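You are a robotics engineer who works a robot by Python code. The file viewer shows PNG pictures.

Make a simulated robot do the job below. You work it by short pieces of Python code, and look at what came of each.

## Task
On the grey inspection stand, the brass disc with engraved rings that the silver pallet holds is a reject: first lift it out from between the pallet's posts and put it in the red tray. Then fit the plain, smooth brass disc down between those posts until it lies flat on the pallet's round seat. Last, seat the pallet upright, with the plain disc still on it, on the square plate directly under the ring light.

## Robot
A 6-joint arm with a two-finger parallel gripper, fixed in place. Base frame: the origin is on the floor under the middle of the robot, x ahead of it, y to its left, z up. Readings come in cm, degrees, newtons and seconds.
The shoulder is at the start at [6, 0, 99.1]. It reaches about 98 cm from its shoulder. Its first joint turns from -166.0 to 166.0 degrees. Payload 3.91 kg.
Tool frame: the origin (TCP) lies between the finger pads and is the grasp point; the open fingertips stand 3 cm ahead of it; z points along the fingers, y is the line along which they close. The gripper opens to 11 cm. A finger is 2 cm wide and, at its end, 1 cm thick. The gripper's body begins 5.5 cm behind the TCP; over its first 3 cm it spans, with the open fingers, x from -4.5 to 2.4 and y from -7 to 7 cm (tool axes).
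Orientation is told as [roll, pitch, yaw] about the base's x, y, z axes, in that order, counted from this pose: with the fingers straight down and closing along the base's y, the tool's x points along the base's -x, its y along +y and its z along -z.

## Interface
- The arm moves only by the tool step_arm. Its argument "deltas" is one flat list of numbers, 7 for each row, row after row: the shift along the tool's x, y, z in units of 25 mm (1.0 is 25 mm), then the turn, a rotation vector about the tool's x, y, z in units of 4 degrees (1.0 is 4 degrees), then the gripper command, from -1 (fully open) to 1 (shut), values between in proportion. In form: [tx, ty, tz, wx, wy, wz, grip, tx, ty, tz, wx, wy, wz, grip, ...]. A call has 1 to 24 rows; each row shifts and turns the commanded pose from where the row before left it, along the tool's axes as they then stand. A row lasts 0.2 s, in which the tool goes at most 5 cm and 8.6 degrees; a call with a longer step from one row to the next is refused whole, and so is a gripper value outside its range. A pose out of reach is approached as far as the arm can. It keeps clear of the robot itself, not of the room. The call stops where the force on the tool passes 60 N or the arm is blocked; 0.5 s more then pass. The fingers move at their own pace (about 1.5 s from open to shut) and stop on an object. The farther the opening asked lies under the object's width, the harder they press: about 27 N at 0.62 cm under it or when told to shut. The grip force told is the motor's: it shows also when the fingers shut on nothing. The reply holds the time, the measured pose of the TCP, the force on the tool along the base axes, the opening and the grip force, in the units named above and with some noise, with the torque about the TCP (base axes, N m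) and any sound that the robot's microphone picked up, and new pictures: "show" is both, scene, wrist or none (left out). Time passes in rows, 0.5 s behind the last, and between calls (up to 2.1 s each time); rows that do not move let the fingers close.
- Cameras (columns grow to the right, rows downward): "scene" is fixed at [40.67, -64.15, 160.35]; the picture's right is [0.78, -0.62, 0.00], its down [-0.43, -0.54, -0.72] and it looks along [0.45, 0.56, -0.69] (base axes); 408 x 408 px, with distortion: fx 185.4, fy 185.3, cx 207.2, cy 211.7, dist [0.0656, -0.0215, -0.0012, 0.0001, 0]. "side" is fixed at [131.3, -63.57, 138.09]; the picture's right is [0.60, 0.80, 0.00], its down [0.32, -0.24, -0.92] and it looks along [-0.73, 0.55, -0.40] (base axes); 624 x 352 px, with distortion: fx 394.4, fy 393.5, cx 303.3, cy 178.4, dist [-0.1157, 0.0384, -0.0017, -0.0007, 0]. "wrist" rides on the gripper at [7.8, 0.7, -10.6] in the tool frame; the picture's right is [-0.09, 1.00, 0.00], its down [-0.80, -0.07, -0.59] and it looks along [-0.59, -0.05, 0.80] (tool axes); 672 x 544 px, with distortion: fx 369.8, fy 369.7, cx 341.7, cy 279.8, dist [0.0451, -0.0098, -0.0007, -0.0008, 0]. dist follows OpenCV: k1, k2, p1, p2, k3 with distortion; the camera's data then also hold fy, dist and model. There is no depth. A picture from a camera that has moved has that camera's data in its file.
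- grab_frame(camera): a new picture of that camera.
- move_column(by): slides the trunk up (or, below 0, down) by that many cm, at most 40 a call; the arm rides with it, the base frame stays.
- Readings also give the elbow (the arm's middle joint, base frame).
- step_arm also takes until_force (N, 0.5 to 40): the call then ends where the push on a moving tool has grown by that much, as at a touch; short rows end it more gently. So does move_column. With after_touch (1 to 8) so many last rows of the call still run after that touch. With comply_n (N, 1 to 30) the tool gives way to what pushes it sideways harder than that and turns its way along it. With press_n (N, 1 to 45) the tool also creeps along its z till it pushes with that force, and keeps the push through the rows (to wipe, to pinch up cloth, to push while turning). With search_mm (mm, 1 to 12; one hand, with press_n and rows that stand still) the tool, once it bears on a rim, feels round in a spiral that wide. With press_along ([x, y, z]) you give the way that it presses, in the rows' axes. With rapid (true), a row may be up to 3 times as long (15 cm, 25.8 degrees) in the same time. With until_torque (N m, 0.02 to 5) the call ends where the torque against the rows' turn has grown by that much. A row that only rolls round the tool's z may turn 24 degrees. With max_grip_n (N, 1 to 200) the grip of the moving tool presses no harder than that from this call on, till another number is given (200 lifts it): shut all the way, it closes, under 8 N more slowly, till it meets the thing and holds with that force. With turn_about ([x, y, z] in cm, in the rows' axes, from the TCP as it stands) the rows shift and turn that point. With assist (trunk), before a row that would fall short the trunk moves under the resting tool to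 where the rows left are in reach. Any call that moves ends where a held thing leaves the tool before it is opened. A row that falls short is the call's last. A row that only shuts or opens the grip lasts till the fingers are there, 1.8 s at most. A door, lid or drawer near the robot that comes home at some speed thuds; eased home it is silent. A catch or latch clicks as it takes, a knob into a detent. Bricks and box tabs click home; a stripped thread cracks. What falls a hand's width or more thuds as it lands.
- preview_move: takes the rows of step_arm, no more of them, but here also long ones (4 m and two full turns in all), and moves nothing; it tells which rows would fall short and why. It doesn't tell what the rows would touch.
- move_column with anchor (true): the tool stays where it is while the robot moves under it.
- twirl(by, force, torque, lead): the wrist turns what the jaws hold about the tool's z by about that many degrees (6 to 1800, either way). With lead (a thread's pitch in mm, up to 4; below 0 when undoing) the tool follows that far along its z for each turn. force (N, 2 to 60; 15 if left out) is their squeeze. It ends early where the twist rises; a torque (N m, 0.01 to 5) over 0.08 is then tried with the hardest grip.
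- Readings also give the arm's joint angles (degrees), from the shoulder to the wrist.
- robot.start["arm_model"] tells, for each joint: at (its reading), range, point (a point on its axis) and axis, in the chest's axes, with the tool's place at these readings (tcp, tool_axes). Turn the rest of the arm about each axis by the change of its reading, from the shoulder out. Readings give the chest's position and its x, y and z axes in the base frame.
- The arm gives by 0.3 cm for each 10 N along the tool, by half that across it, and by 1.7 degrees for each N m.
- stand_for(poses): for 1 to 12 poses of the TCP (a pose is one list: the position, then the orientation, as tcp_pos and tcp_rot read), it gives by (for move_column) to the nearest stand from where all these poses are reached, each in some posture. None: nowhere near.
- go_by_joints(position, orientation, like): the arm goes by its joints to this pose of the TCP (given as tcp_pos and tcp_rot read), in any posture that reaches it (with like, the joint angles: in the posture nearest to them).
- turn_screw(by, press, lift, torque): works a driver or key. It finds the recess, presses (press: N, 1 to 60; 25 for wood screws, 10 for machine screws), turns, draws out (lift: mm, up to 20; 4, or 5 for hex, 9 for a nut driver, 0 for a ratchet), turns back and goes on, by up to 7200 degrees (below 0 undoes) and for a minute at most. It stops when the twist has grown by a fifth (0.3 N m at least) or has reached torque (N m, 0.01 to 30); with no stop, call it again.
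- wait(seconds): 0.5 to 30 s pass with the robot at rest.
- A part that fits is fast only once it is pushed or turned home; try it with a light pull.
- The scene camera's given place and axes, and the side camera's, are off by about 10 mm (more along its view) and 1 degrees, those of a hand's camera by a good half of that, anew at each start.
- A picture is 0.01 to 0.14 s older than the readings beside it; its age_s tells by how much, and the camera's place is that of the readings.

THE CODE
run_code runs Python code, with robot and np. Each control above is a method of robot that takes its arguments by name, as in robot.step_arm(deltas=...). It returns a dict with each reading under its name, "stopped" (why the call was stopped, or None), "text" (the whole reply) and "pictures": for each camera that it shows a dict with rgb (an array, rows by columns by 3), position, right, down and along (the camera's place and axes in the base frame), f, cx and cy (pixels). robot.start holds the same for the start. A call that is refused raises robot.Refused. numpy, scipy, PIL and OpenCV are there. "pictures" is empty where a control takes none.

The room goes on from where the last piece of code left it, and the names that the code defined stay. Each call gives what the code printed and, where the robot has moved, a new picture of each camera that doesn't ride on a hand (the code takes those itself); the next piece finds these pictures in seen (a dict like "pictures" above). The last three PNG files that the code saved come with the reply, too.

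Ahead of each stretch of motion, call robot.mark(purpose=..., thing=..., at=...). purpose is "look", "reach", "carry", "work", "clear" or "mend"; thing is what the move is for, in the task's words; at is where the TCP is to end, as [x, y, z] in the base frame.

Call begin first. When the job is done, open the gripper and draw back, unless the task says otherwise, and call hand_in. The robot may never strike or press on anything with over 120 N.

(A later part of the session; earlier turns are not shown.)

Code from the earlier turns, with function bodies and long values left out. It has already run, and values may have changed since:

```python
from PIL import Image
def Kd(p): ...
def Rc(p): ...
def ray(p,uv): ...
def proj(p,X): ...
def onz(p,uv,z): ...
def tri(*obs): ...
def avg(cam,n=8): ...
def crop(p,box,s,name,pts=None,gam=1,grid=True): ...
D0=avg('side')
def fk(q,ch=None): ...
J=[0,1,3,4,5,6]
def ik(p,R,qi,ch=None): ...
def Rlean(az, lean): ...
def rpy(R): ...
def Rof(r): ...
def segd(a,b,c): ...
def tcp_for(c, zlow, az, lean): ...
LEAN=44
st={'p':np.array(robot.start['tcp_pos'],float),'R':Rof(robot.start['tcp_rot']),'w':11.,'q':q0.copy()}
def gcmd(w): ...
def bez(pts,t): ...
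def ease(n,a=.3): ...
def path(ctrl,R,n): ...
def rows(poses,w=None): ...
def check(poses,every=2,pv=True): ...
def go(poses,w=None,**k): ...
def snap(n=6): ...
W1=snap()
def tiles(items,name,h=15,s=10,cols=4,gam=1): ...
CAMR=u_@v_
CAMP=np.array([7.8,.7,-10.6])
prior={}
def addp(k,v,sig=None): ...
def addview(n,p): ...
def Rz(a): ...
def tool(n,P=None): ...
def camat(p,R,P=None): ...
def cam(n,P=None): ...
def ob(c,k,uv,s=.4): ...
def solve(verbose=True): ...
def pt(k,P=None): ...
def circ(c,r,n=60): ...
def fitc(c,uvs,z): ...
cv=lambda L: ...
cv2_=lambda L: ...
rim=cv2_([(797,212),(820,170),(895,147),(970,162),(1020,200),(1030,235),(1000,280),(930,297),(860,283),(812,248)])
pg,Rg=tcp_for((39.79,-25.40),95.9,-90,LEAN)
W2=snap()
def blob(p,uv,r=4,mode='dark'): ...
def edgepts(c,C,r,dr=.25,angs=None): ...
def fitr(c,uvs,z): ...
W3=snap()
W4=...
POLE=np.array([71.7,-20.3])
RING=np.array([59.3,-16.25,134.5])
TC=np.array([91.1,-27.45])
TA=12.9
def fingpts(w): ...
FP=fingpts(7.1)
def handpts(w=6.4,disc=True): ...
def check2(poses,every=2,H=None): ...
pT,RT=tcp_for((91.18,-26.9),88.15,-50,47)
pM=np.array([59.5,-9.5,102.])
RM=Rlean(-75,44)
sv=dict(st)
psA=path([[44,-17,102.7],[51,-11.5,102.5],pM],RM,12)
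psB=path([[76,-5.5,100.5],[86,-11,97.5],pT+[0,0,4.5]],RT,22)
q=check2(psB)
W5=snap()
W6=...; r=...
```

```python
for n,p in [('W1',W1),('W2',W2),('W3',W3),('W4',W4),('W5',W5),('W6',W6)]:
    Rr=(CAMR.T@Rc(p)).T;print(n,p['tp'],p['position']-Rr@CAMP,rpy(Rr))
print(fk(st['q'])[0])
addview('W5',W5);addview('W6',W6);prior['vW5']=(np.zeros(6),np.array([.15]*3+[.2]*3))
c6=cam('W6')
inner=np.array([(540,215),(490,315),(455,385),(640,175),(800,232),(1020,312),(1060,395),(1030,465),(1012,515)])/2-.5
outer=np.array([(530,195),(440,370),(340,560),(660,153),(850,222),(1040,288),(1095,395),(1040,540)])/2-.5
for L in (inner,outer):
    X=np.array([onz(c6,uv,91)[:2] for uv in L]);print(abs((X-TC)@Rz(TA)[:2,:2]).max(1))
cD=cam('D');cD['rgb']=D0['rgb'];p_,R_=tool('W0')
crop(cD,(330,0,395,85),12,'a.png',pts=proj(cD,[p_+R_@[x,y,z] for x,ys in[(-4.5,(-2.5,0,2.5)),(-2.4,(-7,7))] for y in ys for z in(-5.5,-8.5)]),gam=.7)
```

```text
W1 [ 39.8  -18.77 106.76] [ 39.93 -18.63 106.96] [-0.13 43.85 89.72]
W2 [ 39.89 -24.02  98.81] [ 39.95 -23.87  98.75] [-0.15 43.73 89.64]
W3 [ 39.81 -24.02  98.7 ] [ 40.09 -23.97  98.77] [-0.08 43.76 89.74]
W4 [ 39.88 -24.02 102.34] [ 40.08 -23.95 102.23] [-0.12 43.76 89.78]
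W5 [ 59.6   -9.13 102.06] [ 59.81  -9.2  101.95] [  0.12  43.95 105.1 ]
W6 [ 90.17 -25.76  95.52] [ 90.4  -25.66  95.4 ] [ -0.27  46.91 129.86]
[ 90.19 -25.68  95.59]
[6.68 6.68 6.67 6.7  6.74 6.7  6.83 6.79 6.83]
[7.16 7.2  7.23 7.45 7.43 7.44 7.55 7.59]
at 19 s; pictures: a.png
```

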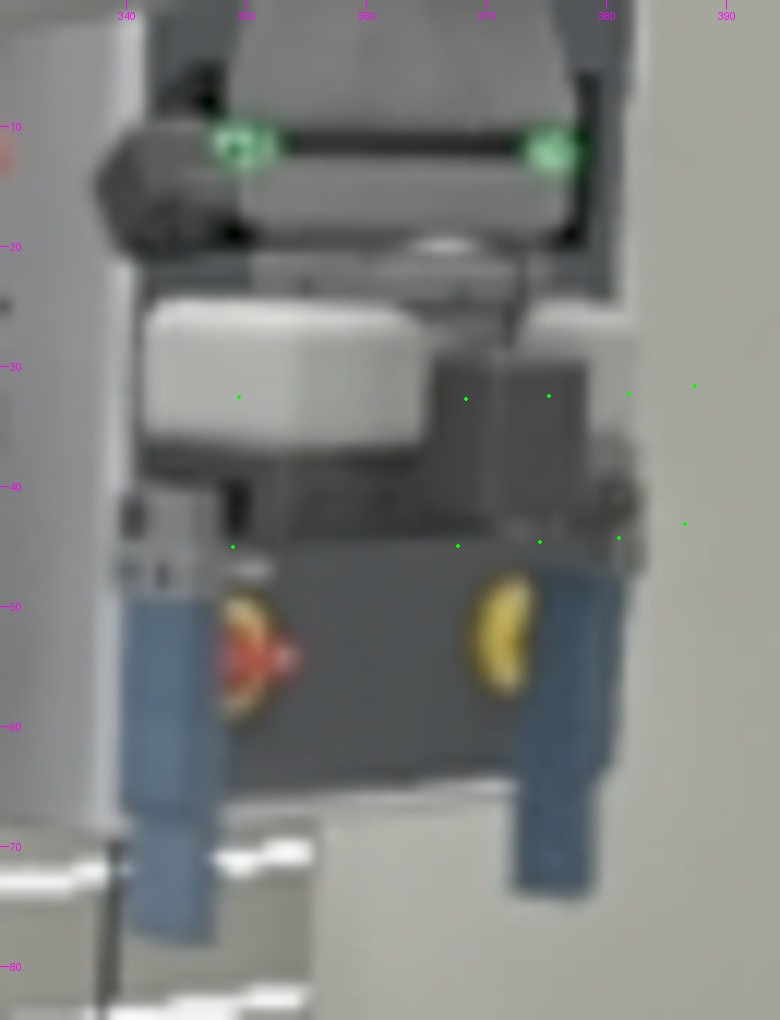

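```python
def down(steps):
    return [(st['p']-[0,0,z],st['R']) for z in np.cumsum(steps)]
r=go(down([1.2,1.2,.9,.35,.2]+[.1]*9),until_force=3)
W7=snap();D7=avg('side')
crop(W7,(0,0,672,400),2,'w6.png')
crop(D7,(260,220,420,352),7,'d6.png')
```

```text
time_s: 22.2
tcp_pos: [90.27, -25.57, 91.17]
tcp_rot: [-0.1, 46.7, 129.9]
force: [-0.1, 0.7, -1.4]
moment: [0.07, 0.04, 0.02]
width: 6.35
grasp_force: 27.0
joint angles: [10.8, 70.4, 0.0, 31.2, -39.5, 46.3, -121.1]
elbow: [44.41, -7.43, 109.05]
joints allow a turn about the tool's z of: [290.0, -50.0]
trunk travel left (down, up): [-41.6, 19.4]
chest position: [0.04, -0.04, 99.08]
chest axes: [[1.0, 0.0001, -0.0005], [-0.0001, 1.0, 0.0001], [0.0005, -0.0001, 1.0]]
stopped in row 12: the force on the tool changed by as much as was asked; the commanded pose now lies on the row's line, as far along as the tool got
aim [ 90.21 -25.74  90.68] [ -0.  47. 130.]
at 22 s; pictures: scene, side, w6.png, d6.png
```

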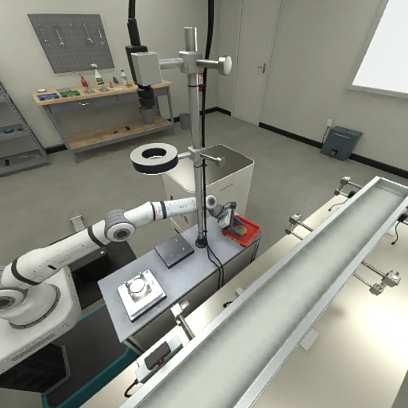

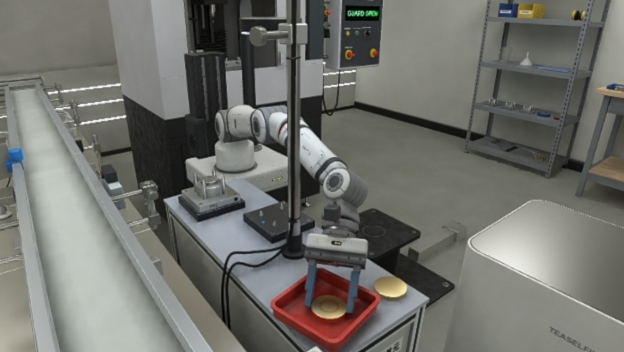

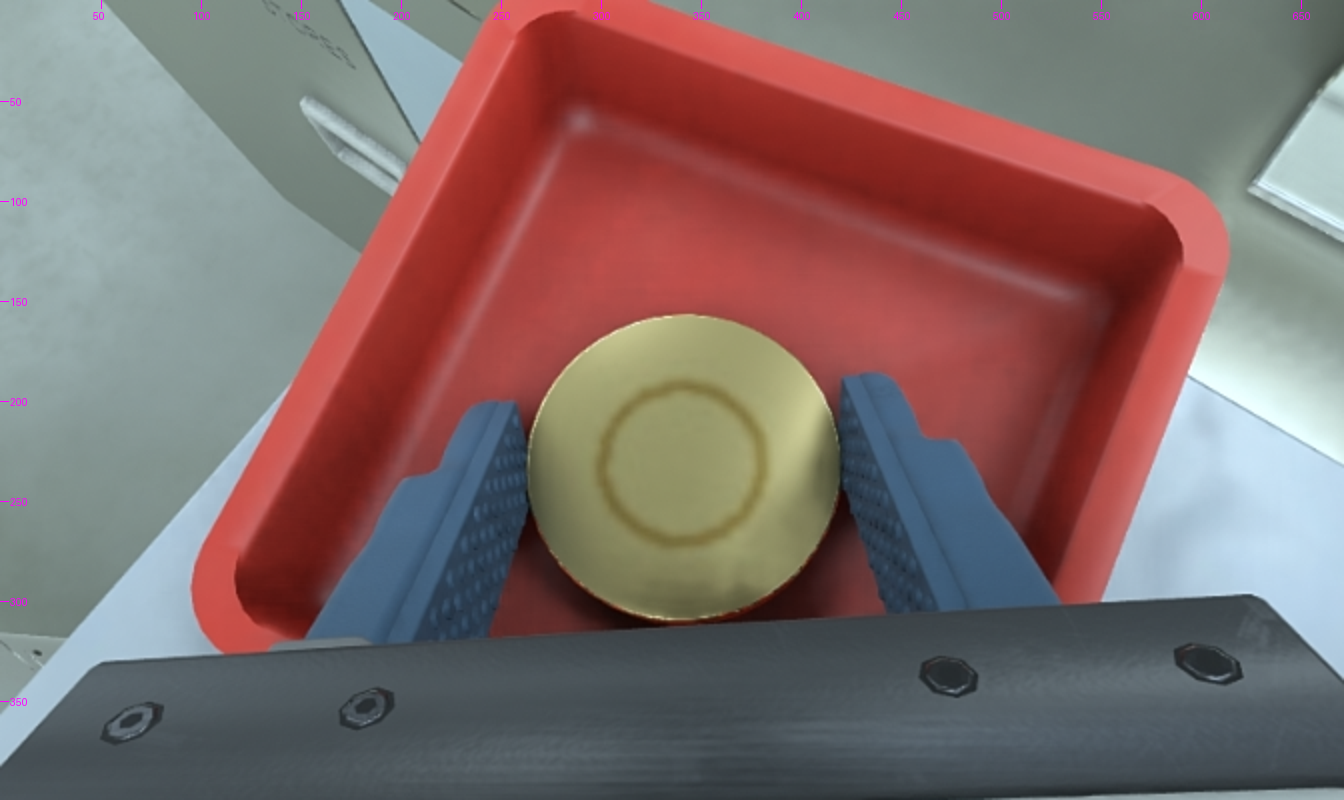

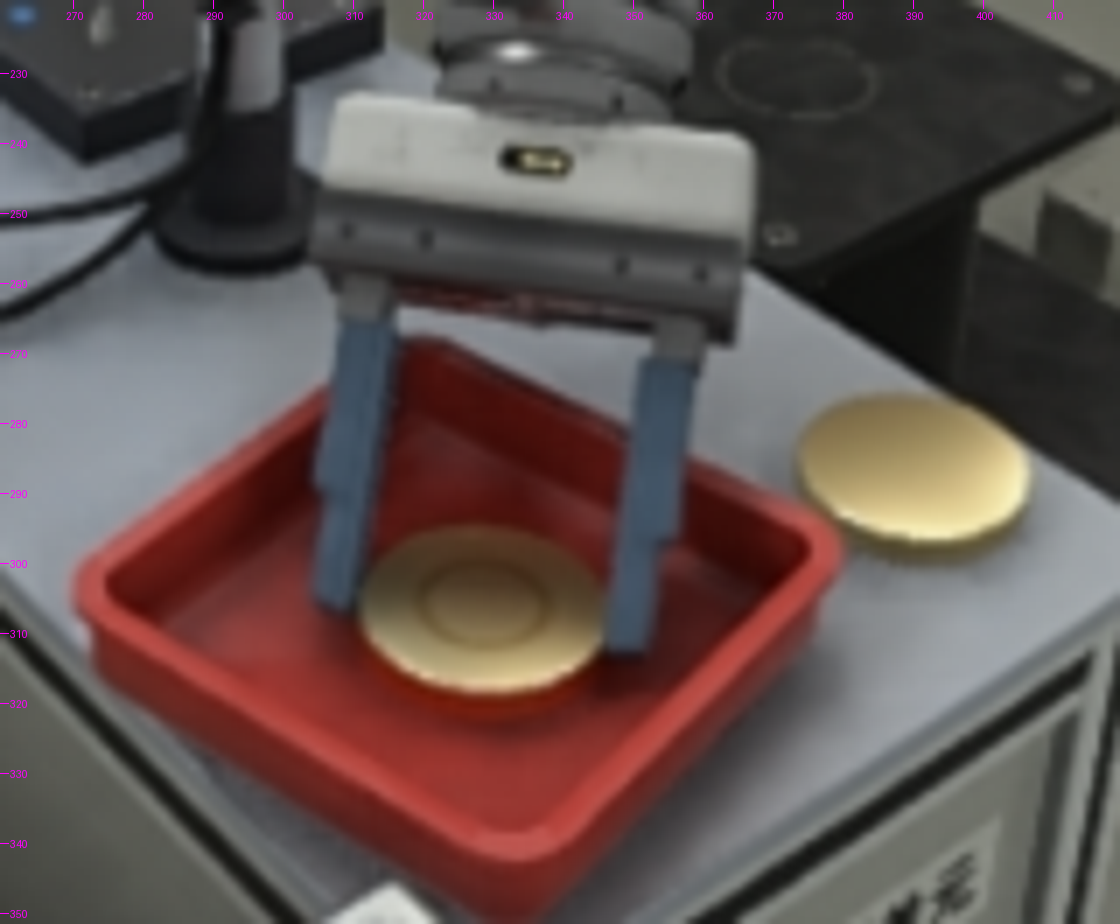

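```python
st['p']=np.array([90.21,-25.74,91.15]);st['R']=RT
pP,RP=tcp_for((93.62,-13.22),88.0,-25,LEAN)
sv=dict(st)
up=[(st['p']+[0,0,z],RT) for z in (.4,1.4,2.7,3.9)]
st['p']=up[-1][0]
ps=up+path([[90.2,-25,96.3],[91,-16,96.3],pP+[0,0,4]],RP,13)
st.update(sv)
check2(ps,1,handpts(7.6,False))
pv=robot.preview_move(deltas=rows(ps)[0])['text'];print(pv)
assert 'every row' in pv
robot.mark(purpose='clear',thing='brass disc with engraved rings',at=[90.2,-25.7,91.15])
r=go([(st['p'],st['R'])],w=7.2)
assert r['width']>6.9
robot.mark(purpose='reach',thing='plain, smooth brass disc',at=[float(x) for x in pP])
r=go(ps,w=[7.2]*6+[8.1]*11)
W8=snap();D8=avg('side')
crop(W8,(0,0,672,400),2,'w6.png')
crop(D8,(260,190,450,352),6,'d6.png')
```

```text
0 [ 90.21 -25.74  91.55] [  11.   70.   31.  -40.   46. -121.] e0.00 dq0 d0.4 arm-pole 2.7 hand-pole 5.1 rim 0.8 ring 14.1
1 [ 90.21 -25.74  92.55] [  11.   70.   30.  -39.   47. -122.] e0.00 dq1 d1.0 arm-pole 2.7 hand-pole 5.1 rim 1.2 ring 13.6
2 [ 90.21 -25.74  93.85] [  11.   70.   29.  -38.   49. -124.] e0.00 dq1 d1.3 arm-pole 2.7 hand-pole 5.1 rim 2.1 ring 13.1
3 [ 90.21 -25.74  95.05] [  11.   69.   28.  -37.   50. -125.] e0.00 dq1 d1.2 arm-pole 2.7 hand-pole 5.1 rim 2.5 ring 12.6
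4 [ 90.21 -25.61  95.19] [  11.   69.   28.  -37.   50. -125.] e0.00 dq1 d0.2 arm-pole 2.7 hand-pole 5.1 rim 2.5 ring 12.4
5 [ 90.24 -25.11  95.46] [  11.   68.   30.  -37.   49. -126.] e0.00 dq2 d0.6 arm-pole 3.0 hand-pole 5.2 rim 2.6 ring 12.0
6 [ 90.32 -24.18  95.69] [  10.   67.   32.  -36.   47. -126.] e0.00 dq2 d1.0 arm-pole 3.5 hand-pole 5.4 rim 2.5 ring 11.4
7 [ 90.45 -22.86  95.87] [  10.   65.   35.  -36.   45. -128.] e0.00 dq3 d1.3 arm-pole 4.2 hand-pole 5.8 rim 2.1 ring 10.9
8 [ 90.62 -21.38  95.95] [   9.   64.   37.  -35.   44. -130.] e0.00 dq3 d1.5 arm-pole 5.0 hand-pole 5.9 rim 2.1 ring 10.6
9 [ 90.81 -19.9   95.96] [   8.   63.   39.  -33.   42. -132.] e0.00 dq2 d1.5 arm-pole 5.7 hand-pole 6.1 rim 2.7 ring 10.5
10 [ 91.03 -18.42  95.9 ] [   8.   62.   41.  -32.   40. -134.] e0.00 dq2 d1.5 arm-pole 6.5 hand-pole 6.5 rim 2.4 ring 10.5
11 [ 91.28 -16.95  95.78] [   7.   61.   42.  -30.   39. -136.] e0.00 dq3 d1.5 arm-pole 7.3 hand-pole 7.0 rim 1.9 ring 10.5
12 [ 91.57 -15.49  95.59] [   6.   61.   43.  -28.   38. -139.] e0.00 dq3 d1.5 arm-pole 8.0 hand-pole 7.6 rim 1.8 ring 10.8
13 [ 91.87 -14.21  95.35] [   6.   61.   43.  -26.   37. -142.] e0.00 dq3 d1.3 arm-pole 8.7 hand-pole 8.3 rim 2.1 ring 11.1
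14 [ 92.13 -13.32  95.1 ] [   5.   61.   43.  -25.   37. -144.] e0.00 dq2 d1.0 arm-pole 9.1 hand-pole 8.8 rim 2.4 ring 11.3
15 [ 92.32 -12.81  94.92] [   5.   61.   42.  -24.   36. -146.] e0.00 dq1 d0.6 arm-pole 9.3 hand-pole 9.2 rim 2.7 ring 11.5
16 [ 92.38 -12.64  94.85] [   5.   62.   42.  -24.   36. -146.] e0.00 dq0 d0.2 arm-pole 9.4 hand-pole 9.3 rim 2.7 ring 11.6
every row is in reach
time_s: 23.1
tcp_pos: [90.32, -25.59, 91.24]
tcp_rot: [-0.1, 46.7, 129.9]
force: [0.6, 0.0, -0.3]
mean force: [-0.02, 0.05, -0.64]
moment: [0.02, 0.03, -0.01]
width: 7.26
grasp_force: 0.1
joint angles: [10.8, 70.6, 0.0, 30.7, -39.3, 46.5, -121.4]
elbow: [44.25, -7.01, 108.92]
joints allow a turn about the tool's z of: [290.0, -50.0]
trunk travel left (down, up): [-41.6, 19.4]
chest position: [0.02, -0.03, 99.08]
chest axes: [[1.0, 0.0, -0.0003], [0.0, 1.0, 0.0], [0.0003, 0.0, 1.0]]
aim [ 90.21 -25.74  91.15] [  0.  47. 130.]
time_s: 27.4
tcp_pos: [92.45, -12.63, 94.88]
tcp_rot: [0.2, 43.9, 155.1]
force: [-1.3, -0.1, 0.8]
moment: [0.0, -0.02, 0.01]
width: 8.13
grasp_force: 0.0
joint angles: [5.0, 61.6, 0.0, 42.0, -23.7, 36.6, -146.0]
elbow: [42.91, -2.99, 114.8]
joints allow a turn about the tool's z of: [320.0, -20.0]
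trunk travel left (down, up): [-41.6, 19.4]
chest position: [0.02, -0.03, 99.08]
chest axes: [[1.0, 0.0, -0.0003], [0.0, 1.0, 0.0], [0.0003, 0.0, 1.0]]
aim [ 92.38 -12.64  94.85] [  0.  44. 155.]
at 27 s; pictures: scene, side, w6.png, d6.png
```

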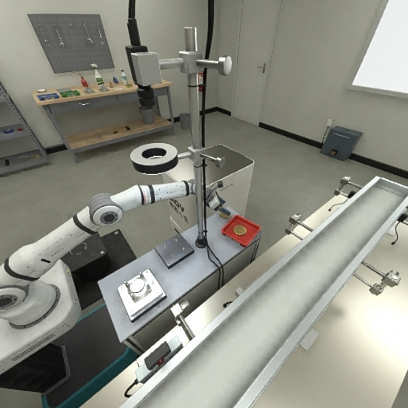

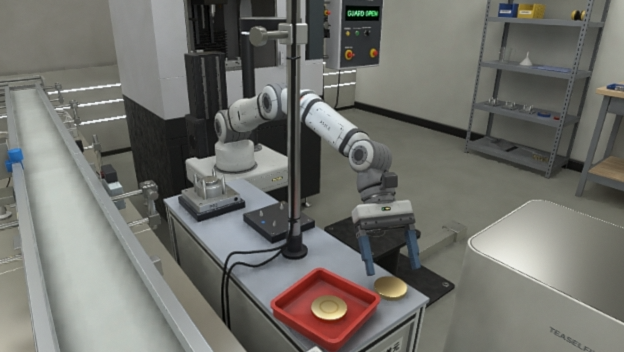

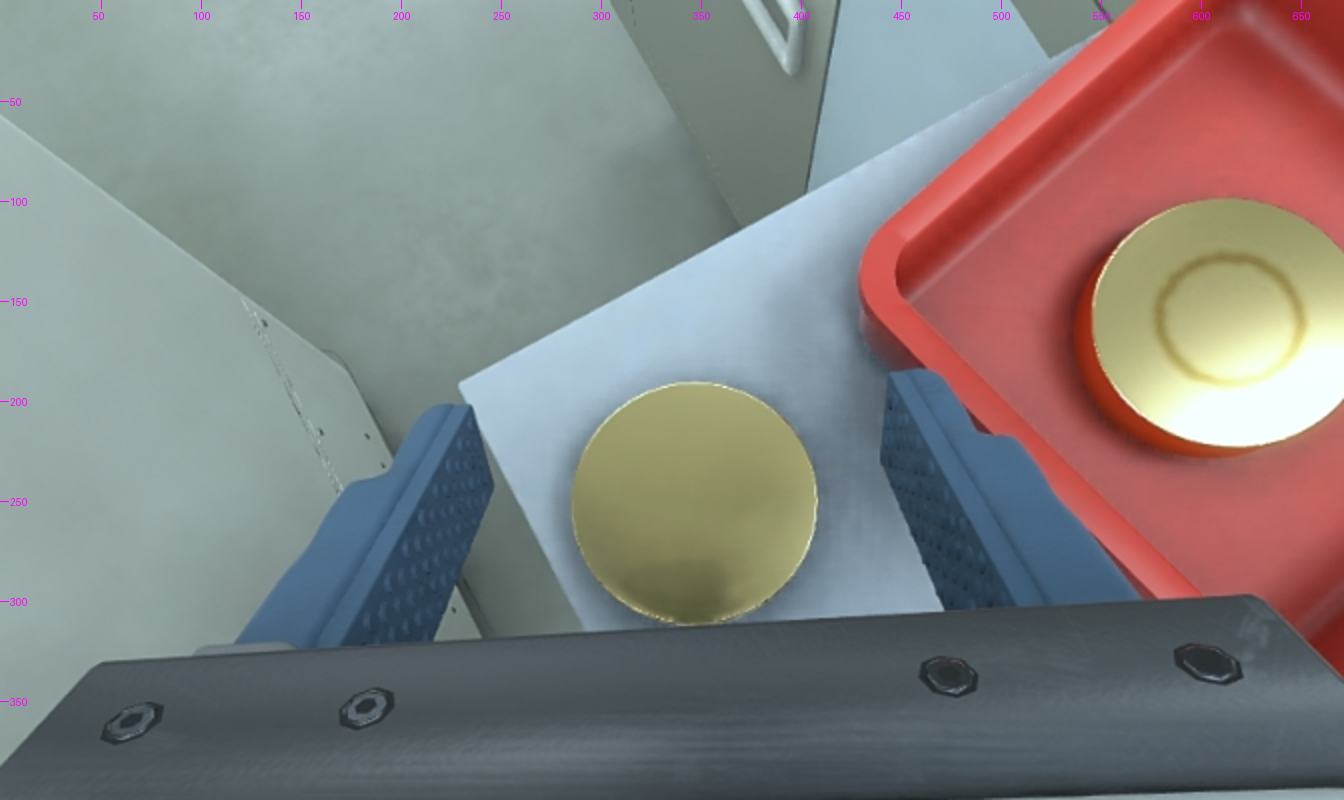

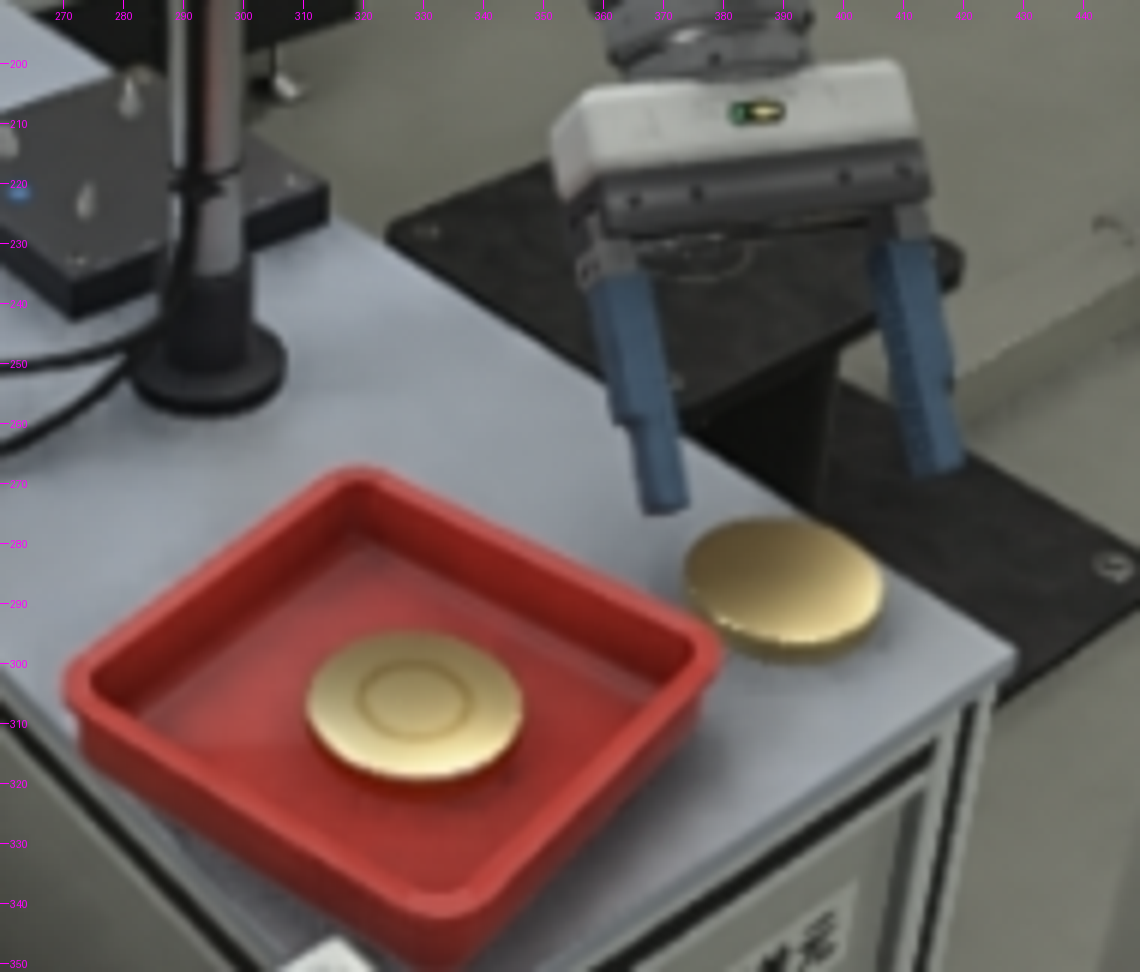

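```python
addview('W8',W8)
it=[(W5,blob(W5,(311.5,106),3)),(W5,blob(W5,(471,131.5),3.5)),(W5,blob(W5,(387.7,130),8,'blue')),(W5,blob(W5,(628,157),4)),(W5,blob(W5,(651,5.5),3.5)),(W5,(338.7,131.5)),(W5,(431.5,149)),(W8,(228.5,191.5))]
for (p,uv),k in zip(it,[('tscrew',1,-1),('tscrew',-1,-1),('blue',0,-1),('pscrew',1,1),('pscrew',1,-1)]): ob('W5',k,uv,.3)
ob('W5',('pin',1,-1),(338.7,131.5),.6);ob('W8',('stand',1,1),(228.5,191.5),.8)
ob('D',('tip','W8',0,1,.5),(370.2,274.5),.6);ob('D',('tip','W8',0,-1,.5),(415.5,268),.6)
tiles(it,'t.png')
solve()
c8=cam('W8');cD=cam('D')
x,_=fitc(c8,np.array([(572,503),(695,382),(818,503),(697,625)])/2-.5,88.8)
e8=edgepts(c8,[*x[:2],88.8],x[2],.15)
for z in (88.5,88.7,88.9,89.1): print(z,*fitr(c8,e8,z),*fitc(cD,rim,z))
print(pt(('tip','W8',-1,1,0)),pt(('tip','W8',-1,-1,0)))
```

```text
rms 0.48599944933996064
cW [-0.73 -0.02 -0.22  0.39 -0.14  0.5 ] +- [0.05 0.03 0.08 0.13 0.1  0.07]
cS [0.84 0.06 1.16 0.72 0.25 0.06] +- [0.45 0.49 0.49 0.39 0.3  0.27]
cD [ 0.58  0.03 -0.24 -0.29 -0.22  0.2 ] +- [0.22 0.34 0.4  0.22 0.21 0.11]
vW0 [-0.02  0.02 -0.01  0.02  0.06  0.  ] +- [0.05 0.06 0.05 0.09 0.11 0.09]
vW1 [ 0.04  0.02  0.03  0.04 -0.02 -0.02] +- [0.04 0.04 0.04 0.1  0.09 0.08]
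pal [ 39.81 -25.39  91.98   0.13] +- [0.04 0.06 0.08 0.11]
palg [5.   2.75 5.41] +- [0.01 0.01 0.05]
pl [ 59.41 -16.26  90.05   0.06] +- [0.05 0.06 0.08 0.13]
plg [6.64 5.6  4.48 3.1  1.37] +- [0.04 0.02 0.02 0.02 0.04]
src [ 39.84 -25.43   0.14] +- [0.06 0.08 0.26]
stand [ 28.   100.09 -35.05  -8.99  87.79  -0.08] +- [0.12 0.1  0.14 0.26 0.13 0.15]
fing [0.97 3.01 0.07] +- [0.01 0.05 0.02]
plg2 [6.27 5.3  3.08] +- [0.04 0.02 0.03]
srcg [ 6.67  6.87 89.9 ] +- [0.05 0.05 0.14]
vW2 [-0.01 -0.01 -0.02  0.05 -0.01 -0.04] +- [0.04 0.04 0.04 0.1  0.09 0.08]
vW5 [ 0.06 -0.17 -0.08 -0.07  0.02  0.05] +- [0.08 0.06 0.08 0.15 0.16 0.11]
vW6 [ 0. -0.  0. -0.  0.  0.] +- [0.06 0.06 0.06 0.12 0.12 0.12]
vW8 [-0.02  0.    0.02  0.   -0.    0.  ] +- [0.06 0.06 0.06 0.12 0.12 0.12]
88.5 [ 93.8  -13.31   3.23] 0.014 [ 93.52 -12.92   3.26] 0.047
88.7 [ 93.76 -13.29   3.2 ] 0.014 [ 93.68 -13.13   3.25] 0.047
88.9 [ 93.72 -13.28   3.16] 0.014 [ 93.83 -13.33   3.24] 0.047
89.1 [ 93.68 -13.27   3.13] 0.014 [ 93.99 -13.54   3.22] 0.046
[ 91.94 -16.97  92.07] [95.44 -9.47 92.05]
at 27 s; pictures: t.png
```

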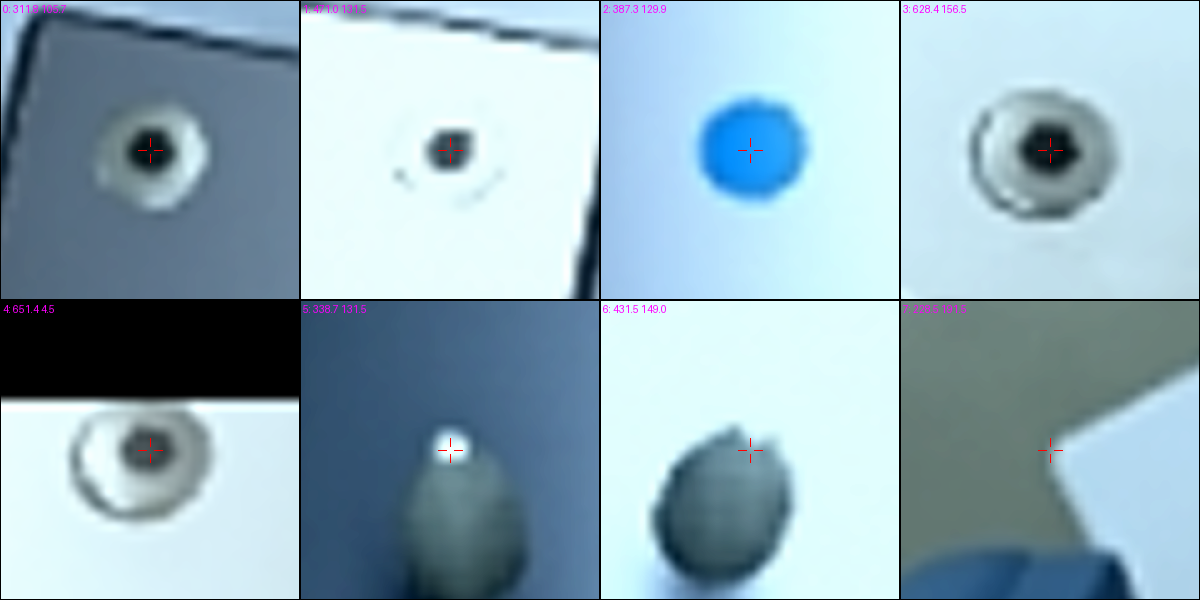

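```python
p0=st['p'].copy();tg=p0+[.04,-.06,-4.02]
ps=[(p0+(tg-p0)*s,RP) for s in (.3,.6,.82,.92,.97,1)]
r=go(ps,until_force=3)
W9=snap();addview('W9',W9);c9=cam('W9')
e9=edgepts(c9,[93.73,-13.28,88.85],3.17,.25)
for z in (88.7,88.9,89.1): print(z,*fitr(c9,e9,z))
print((pt(('tip','W9',-1,1,0))+pt(('tip','W9',-1,-1,0)))/2)
D9=avg('side')
crop(W9,(0,0,672,400),2,'w6.png',pts=e9)
crop(D9,(340,230,440,320),10,'d6.png')
```

```text
time_s: 29.5
tcp_pos: [92.46, -12.49, 90.87]
tcp_rot: [0.2, 44.0, 155.2]
force: [0.6, -0.3, 0.6]
moment: [0.02, -0.04, 0.01]
width: 8.13
grasp_force: 0.1
joint angles: [5.0, 63.5, 0.0, 44.6, -26.4, 32.6, -142.7]
elbow: [43.37, -3.53, 113.67]
joints allow a turn about the tool's z of: [310.0, -30.0]
trunk travel left (down, up): [-41.6, 19.4]
chest position: [0.02, -0.03, 99.08]
chest axes: [[1.0, 0.0, -0.0003], [0.0, 1.0, 0.0], [0.0003, 0.0, 1.0]]
aim [ 92.42 -12.7   90.83] [  0.  44. 155.]
88.7 [ 93.77 -13.15   3.18] 0.015
88.9 [ 93.72 -13.13   3.14] 0.015
89.1 [ 93.66 -13.12   3.1 ] 0.015
[ 93.72 -13.08  88.03]
at 30 s; pictures: scene, side, w6.png, d6.png
```

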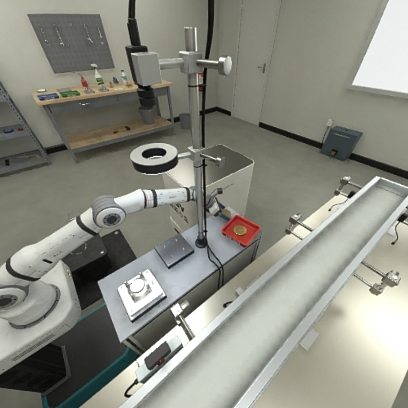

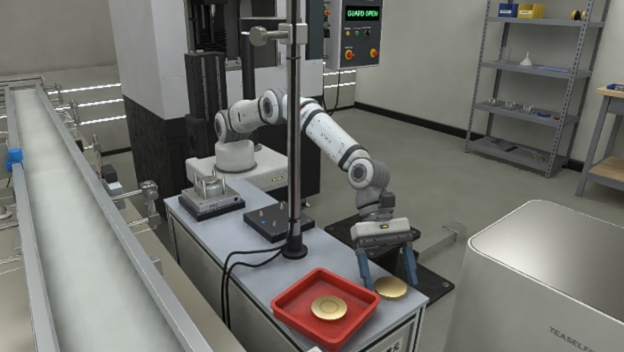

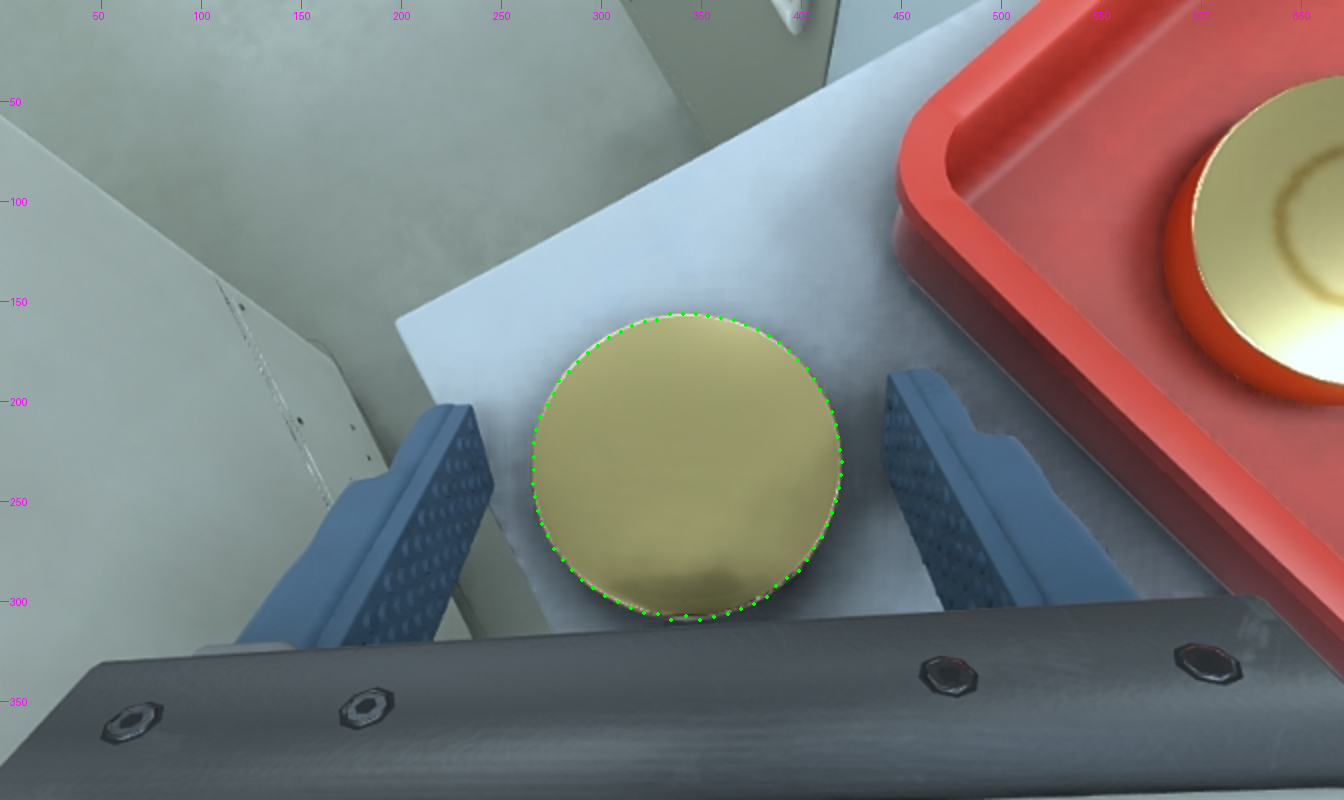

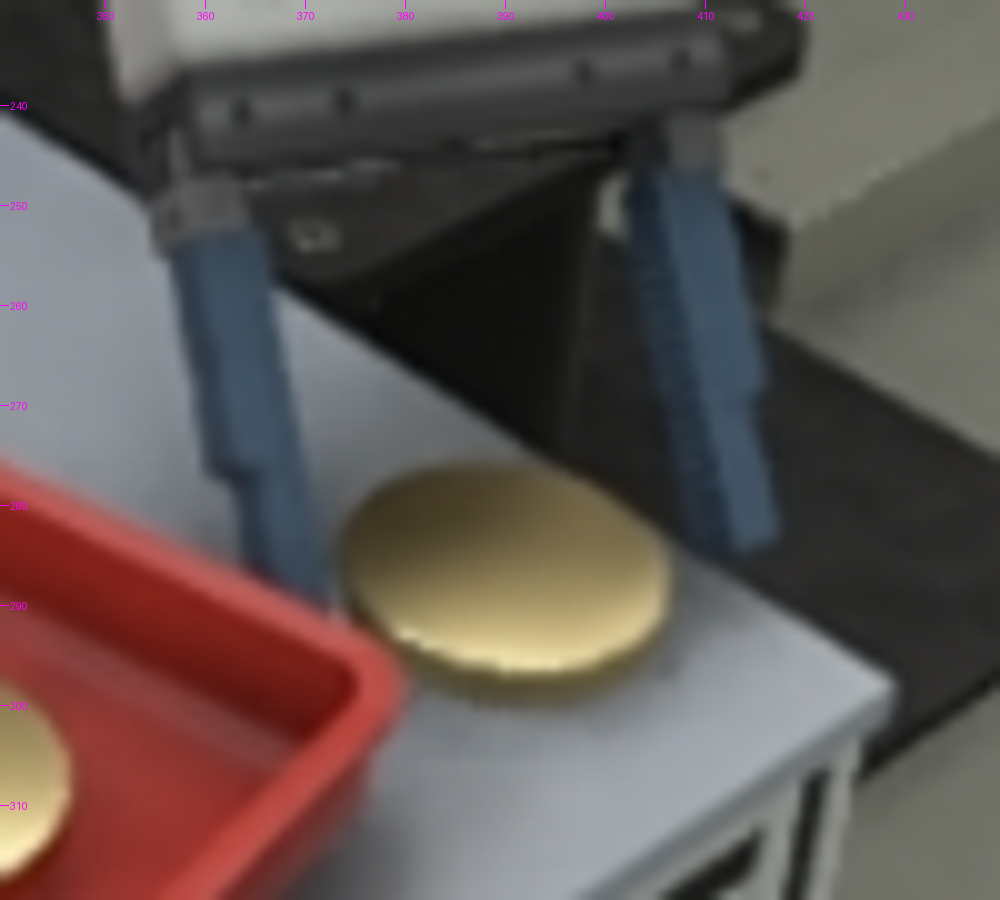

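```python
r=go([(st['p'],st['R'])],w=0)
W10=snap()
p0=st['p'].copy();pH=pg+[0,0,2.6]
ps=path([p0+[0,0,8],[78,-6,101],[62,-3,103],[47,-11,104],pH+[0,1,4],pH],Rg,24)
check2(ps,2);print(robot.preview_move(deltas=rows(ps)[0])['text'])
crop(W10,(150,100,550,350),3,'w6.png')
```

```text
time_s: 31.2
tcp_pos: [92.47, -12.5, 90.82]
tcp_rot: [0.2, 43.9, 154.9]
force: [-0.5, 0.1, 0.1]
mean force: [0.03, 0.0, -0.13]
moment: [0.02, -0.03, -0.03]
width: 6.31
grasp_force: 26.4
joint angles: [5.0, 63.5, 0.0, 44.5, -26.4, 32.7, -142.7]
elbow: [43.37, -3.53, 113.67]
joints allow a turn about the tool's z of: [310.0, -30.0]
trunk travel left (down, up): [-41.6, 19.4]
chest position: [0.03, -0.03, 99.08]
chest axes: [[1.0, 0.0, -0.0004], [0.0, 1.0, 0.0], [0.0004, 0.0, 1.0]]
aim [ 92.42 -12.7   90.83] [  0.  44. 155.]
0 [ 92.42 -12.7   91.09] [   5.   63.   44.  -26.   33. -143.] e0.00 dq0 d0.3 arm-pole 9.4 hand-pole 9.3 rim 1.6 ring 13.3
2 [ 91.88 -12.46  93.09] [   5.   62.   45.  -28.   35. -140.] e0.00 dq2 d1.3 arm-pole 10.0 hand-pole 9.1 rim 2.1 ring 12.4
4 [ 89.09 -11.37  95.95] [   3.   55.   54.  -34.   36. -130.] e0.00 dq6 d2.4 arm-pole 11.8 hand-pole 8.2 rim 5.1 ring 10.6
6 [83.57 -9.71 98.43] [   1.   45.   69.  -44.   37. -114.] e0.00 dq8 d3.4 arm-pole 14.5 hand-pole 7.1 rim 8.7 ring 10.1
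8 [ 76.38  -8.42 100.28] [ -2.  35.  83. -52.  41. -98.] e0.00 dq7 d3.8 arm-pole 17.8 hand-pole 6.5 rim 12.0 ring 11.3
10 [ 68.95  -8.18 101.59] [ -3.  27.  96. -55.  45. -86.] e0.00 dq6 d3.8 arm-pole 21.2 hand-pole 6.7 rim 14.2 ring 12.9
12 [ 61.54  -9.17 102.57] [ -4.  19. 107. -57.  49. -78.] e0.00 dq5 d3.8 arm-pole 24.2 hand-pole 9.2 rim 16.7 ring 14.4
14 [ 54.42 -11.52 103.3 ] [ -2.  12. 116. -56.  52. -72.] e0.00 dq4 d3.8 arm-pole 26.5 hand-pole 13.3 rim 22.5 ring 15.2
16 [ 47.89 -15.24 103.72] [  2.   5. 123. -56.  54. -69.] e0.00 dq3 d3.8 arm-pole 28.1 hand-pole 18.0 rim 29.0 ring 15.3
18 [ 43.14 -19.34 103.62] [  8.   2. 128. -57.  53. -68.] e0.00 dq3 d2.9 arm-pole 28.9 hand-pole 20.6 rim 33.3 ring 15.5
20 [ 40.55 -22.54 102.86] [ 14.   1. 130. -58.  52. -67.] e0.00 dq2 d1.8 arm-pole 29.0 hand-pole 22.6 rim 35.6 ring 15.9
22 [ 39.8  -23.95 101.6 ] [ 16.   3. 131. -60.  51. -65.] e0.00 dq1 d0.8 arm-pole 28.8 hand-pole 23.3 rim 35.9 ring 16.5
23 [ 39.79 -24.04 101.35] [ 16.   3. 131. -60.  51. -64.] e0.00 dq1 d0.3 arm-pole 28.7 hand-pole 23.3 rim 35.8 ring 16.6
every row is in reach
at 31 s; pictures: scene, side, w6.png
```

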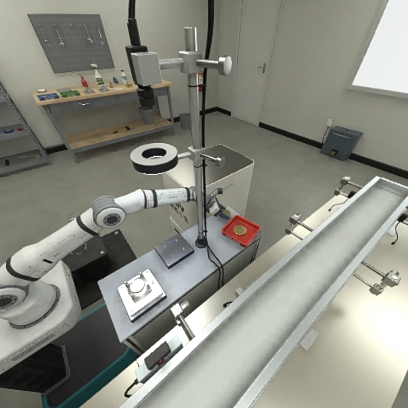

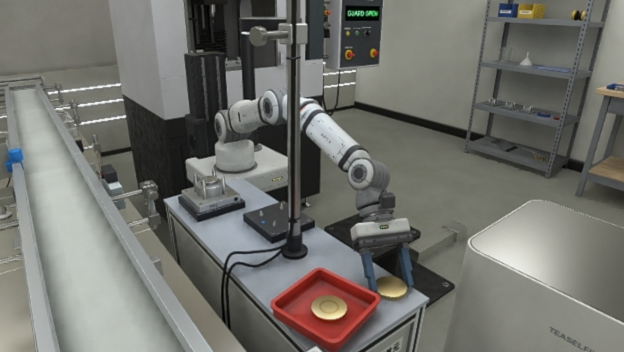

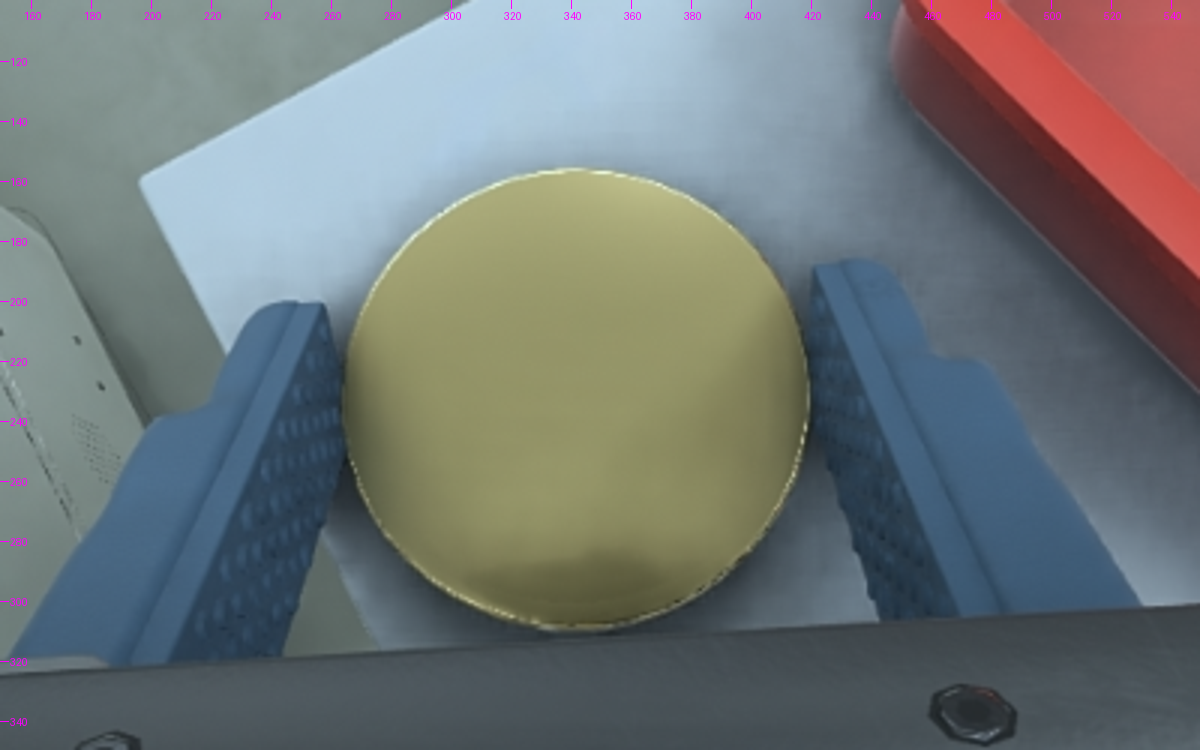

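```python
robot.mark(purpose='carry',thing='plain, smooth brass disc',at=[float(x) for x in pg])
r=go(ps)
W11=snap();D11=avg('side')
crop(W11,(150,100,550,350),3,'w6.png',gam=1.5)
crop(D11,(175,120,275,225),10,'d2.png')
```

```text
time_s: 33.5
tcp_pos: [80.45, -8.82, 99.59]
tcp_rot: [-0.3, 43.9, 138.1]
force: [-0.4, -0.6, -0.2]
moment: [0.0, 0.01, -0.02]
width: 0.0
grasp_force: 0.2
joint angles: [-0.5, 40.5, 0.0, 75.6, -47.8, 38.6, -106.0]
elbow: [34.76, 0.55, 127.48]
joints allow a turn about the tool's z of: [280.0, -60.0]
trunk travel left (down, up): [-41.6, 19.4]
chest position: [-0.01, -0.03, 99.08]
chest axes: [[1.0, 0.0, 0.0], [0.0, 1.0, 0.0], [0.0, 0.0, 1.0]]
stopped in row 8: the held thing left the tool; the commanded pose is now the measured one
aim [ 39.79 -24.04 101.35] [ 0. 44. 90.]
at 34 s; pictures: scene, side, w6.png, d2.png
```

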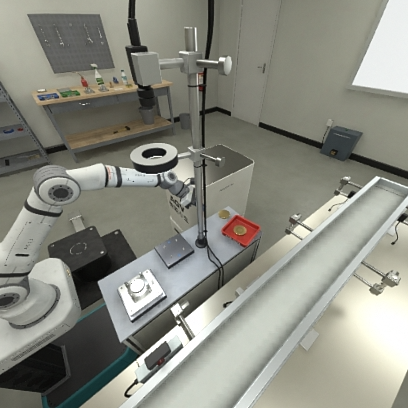

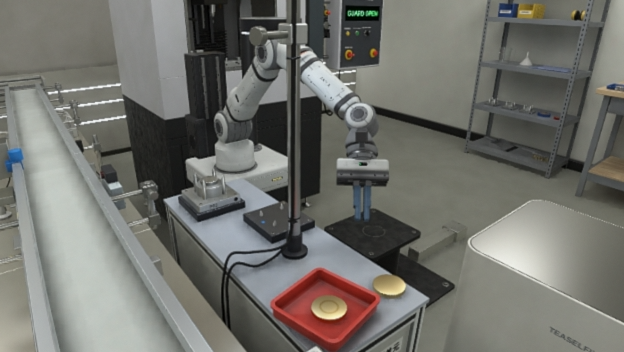

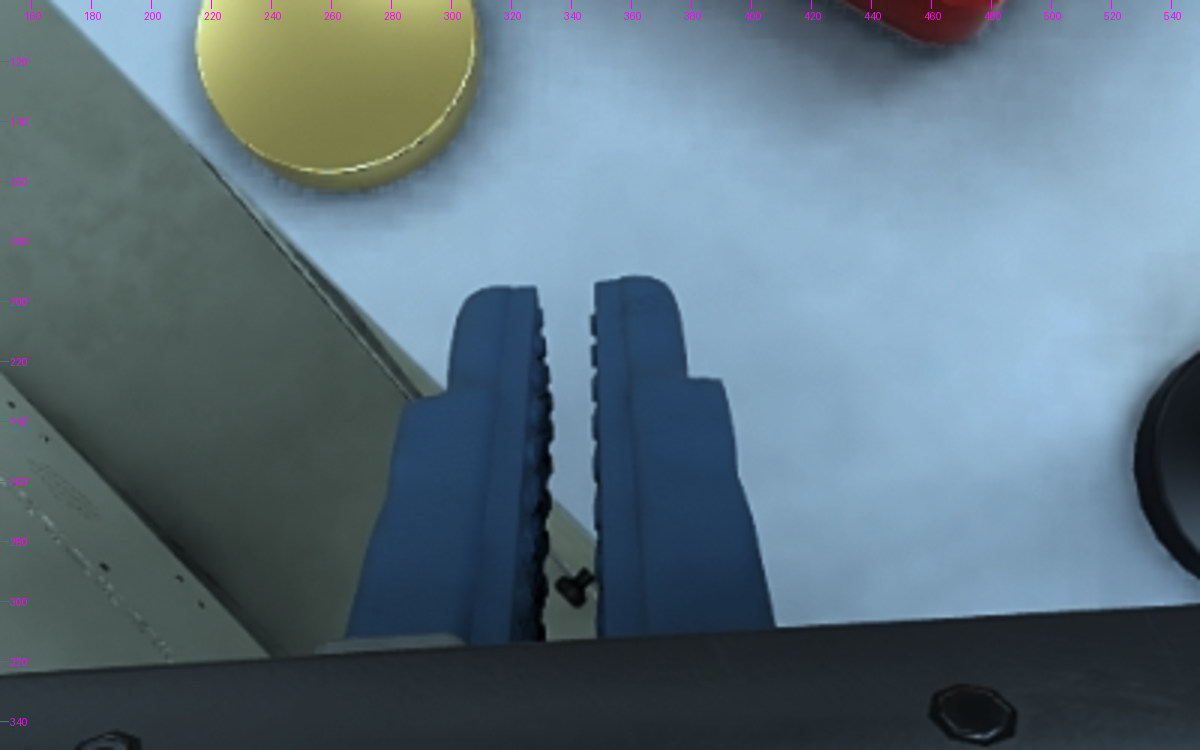

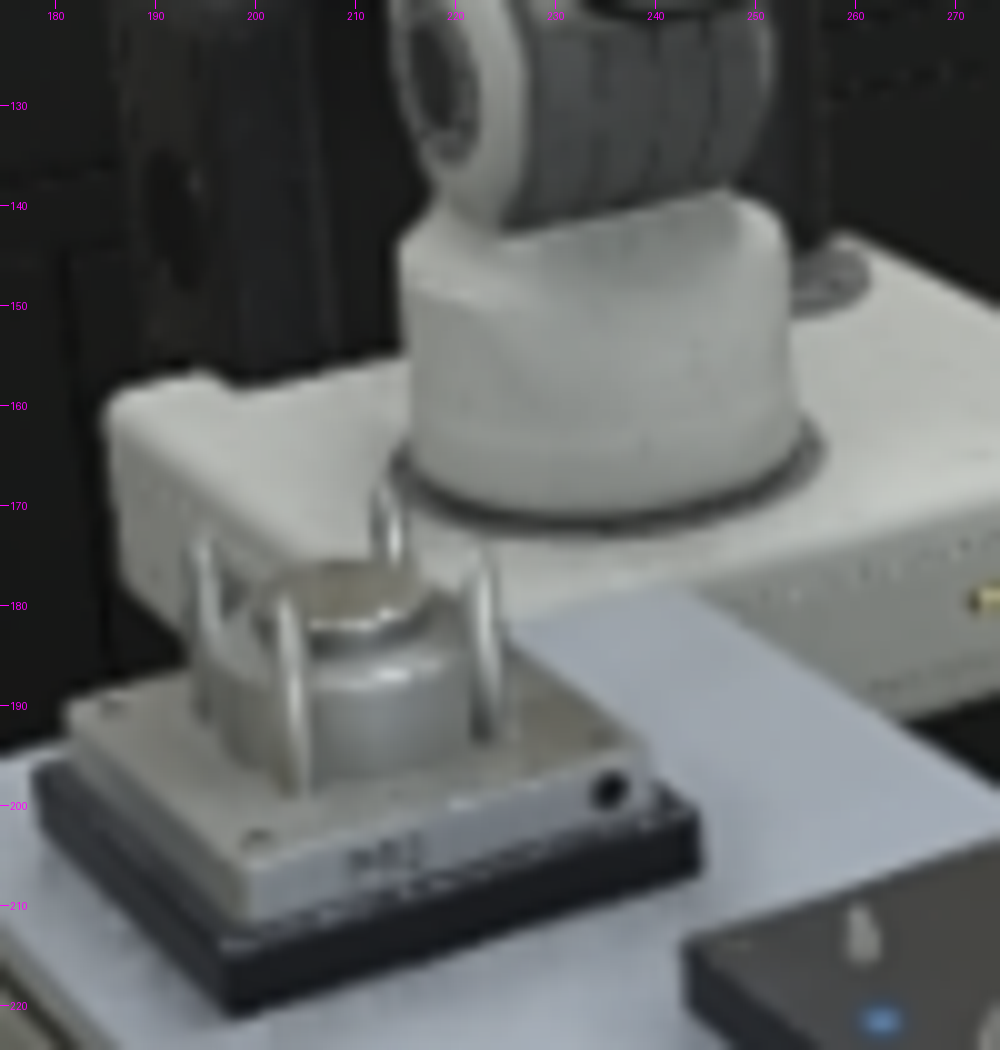

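```python
W12=W11;addview('W12',W12);c12=cam('W12');cD=cam('D');cD['rgb']=D11['rgb']
x,_=fitc(c12,[(215,114),(230,146),(258,157),(290,145),(307.5,115)],88.85)
e=edgepts(c12,[*x[:2],88.85],x[2],.12)
for z in (88.6,88.85,89.1): print(z,*fitr(c12,e,z))
x,_=fitr(c12,e,88.85)
crop(c12,(200,55,325,175),8,'a.png',pts=np.r_[proj(c12,circ([*x[:2],88.85],x[2],24)),proj(c12,circ([*x[:2],87.95],3.17,24))])
ed=edgepts(cD,[*x[:2],88.85],3.2,.4);print(fitr(cD,ed,88.85))
crop(cD,(365,262,415,307),18,'b.png')
a=Image.fromarray(W4['rgb']).crop((240,140,445,325));b=Image.fromarray(W10['rgb']).crop((240,140,445,325))
Image.blend(a,b,.5).resize((205*5,185*5),Image.BICUBIC).save('c.png')
for n,p in [('W3',W3),('W4',W4),('W5',W5),('W6',W6),('W10',W10)]:
    pp,RR=tcp_for((0,0),0,0,44);c=camat(pp,RR);c['rgb']=p['rgb'];e=edgepts(c,[0,0,.9],3.17,.15);print(n,*fitr(c,e,.9)[0].round(3))
```

```text
88.6 [ 93.39 -13.05   3.22] 0.011
88.85 [ 93.23 -12.99   3.19] 0.011
89.1 [ 93.06 -12.94   3.15] 0.01
(array([ 93.18, -12.99,   3.19]), np.float64(0.046))
W3 0.033 0.023 3.178
W4 0.032 0.024 3.175
W5 0.034 0.022 3.171
W6 0.025 0.022 3.194
W10 0.045 0.0 3.161
at 34 s; pictures: a.png, b.png, c.png
```

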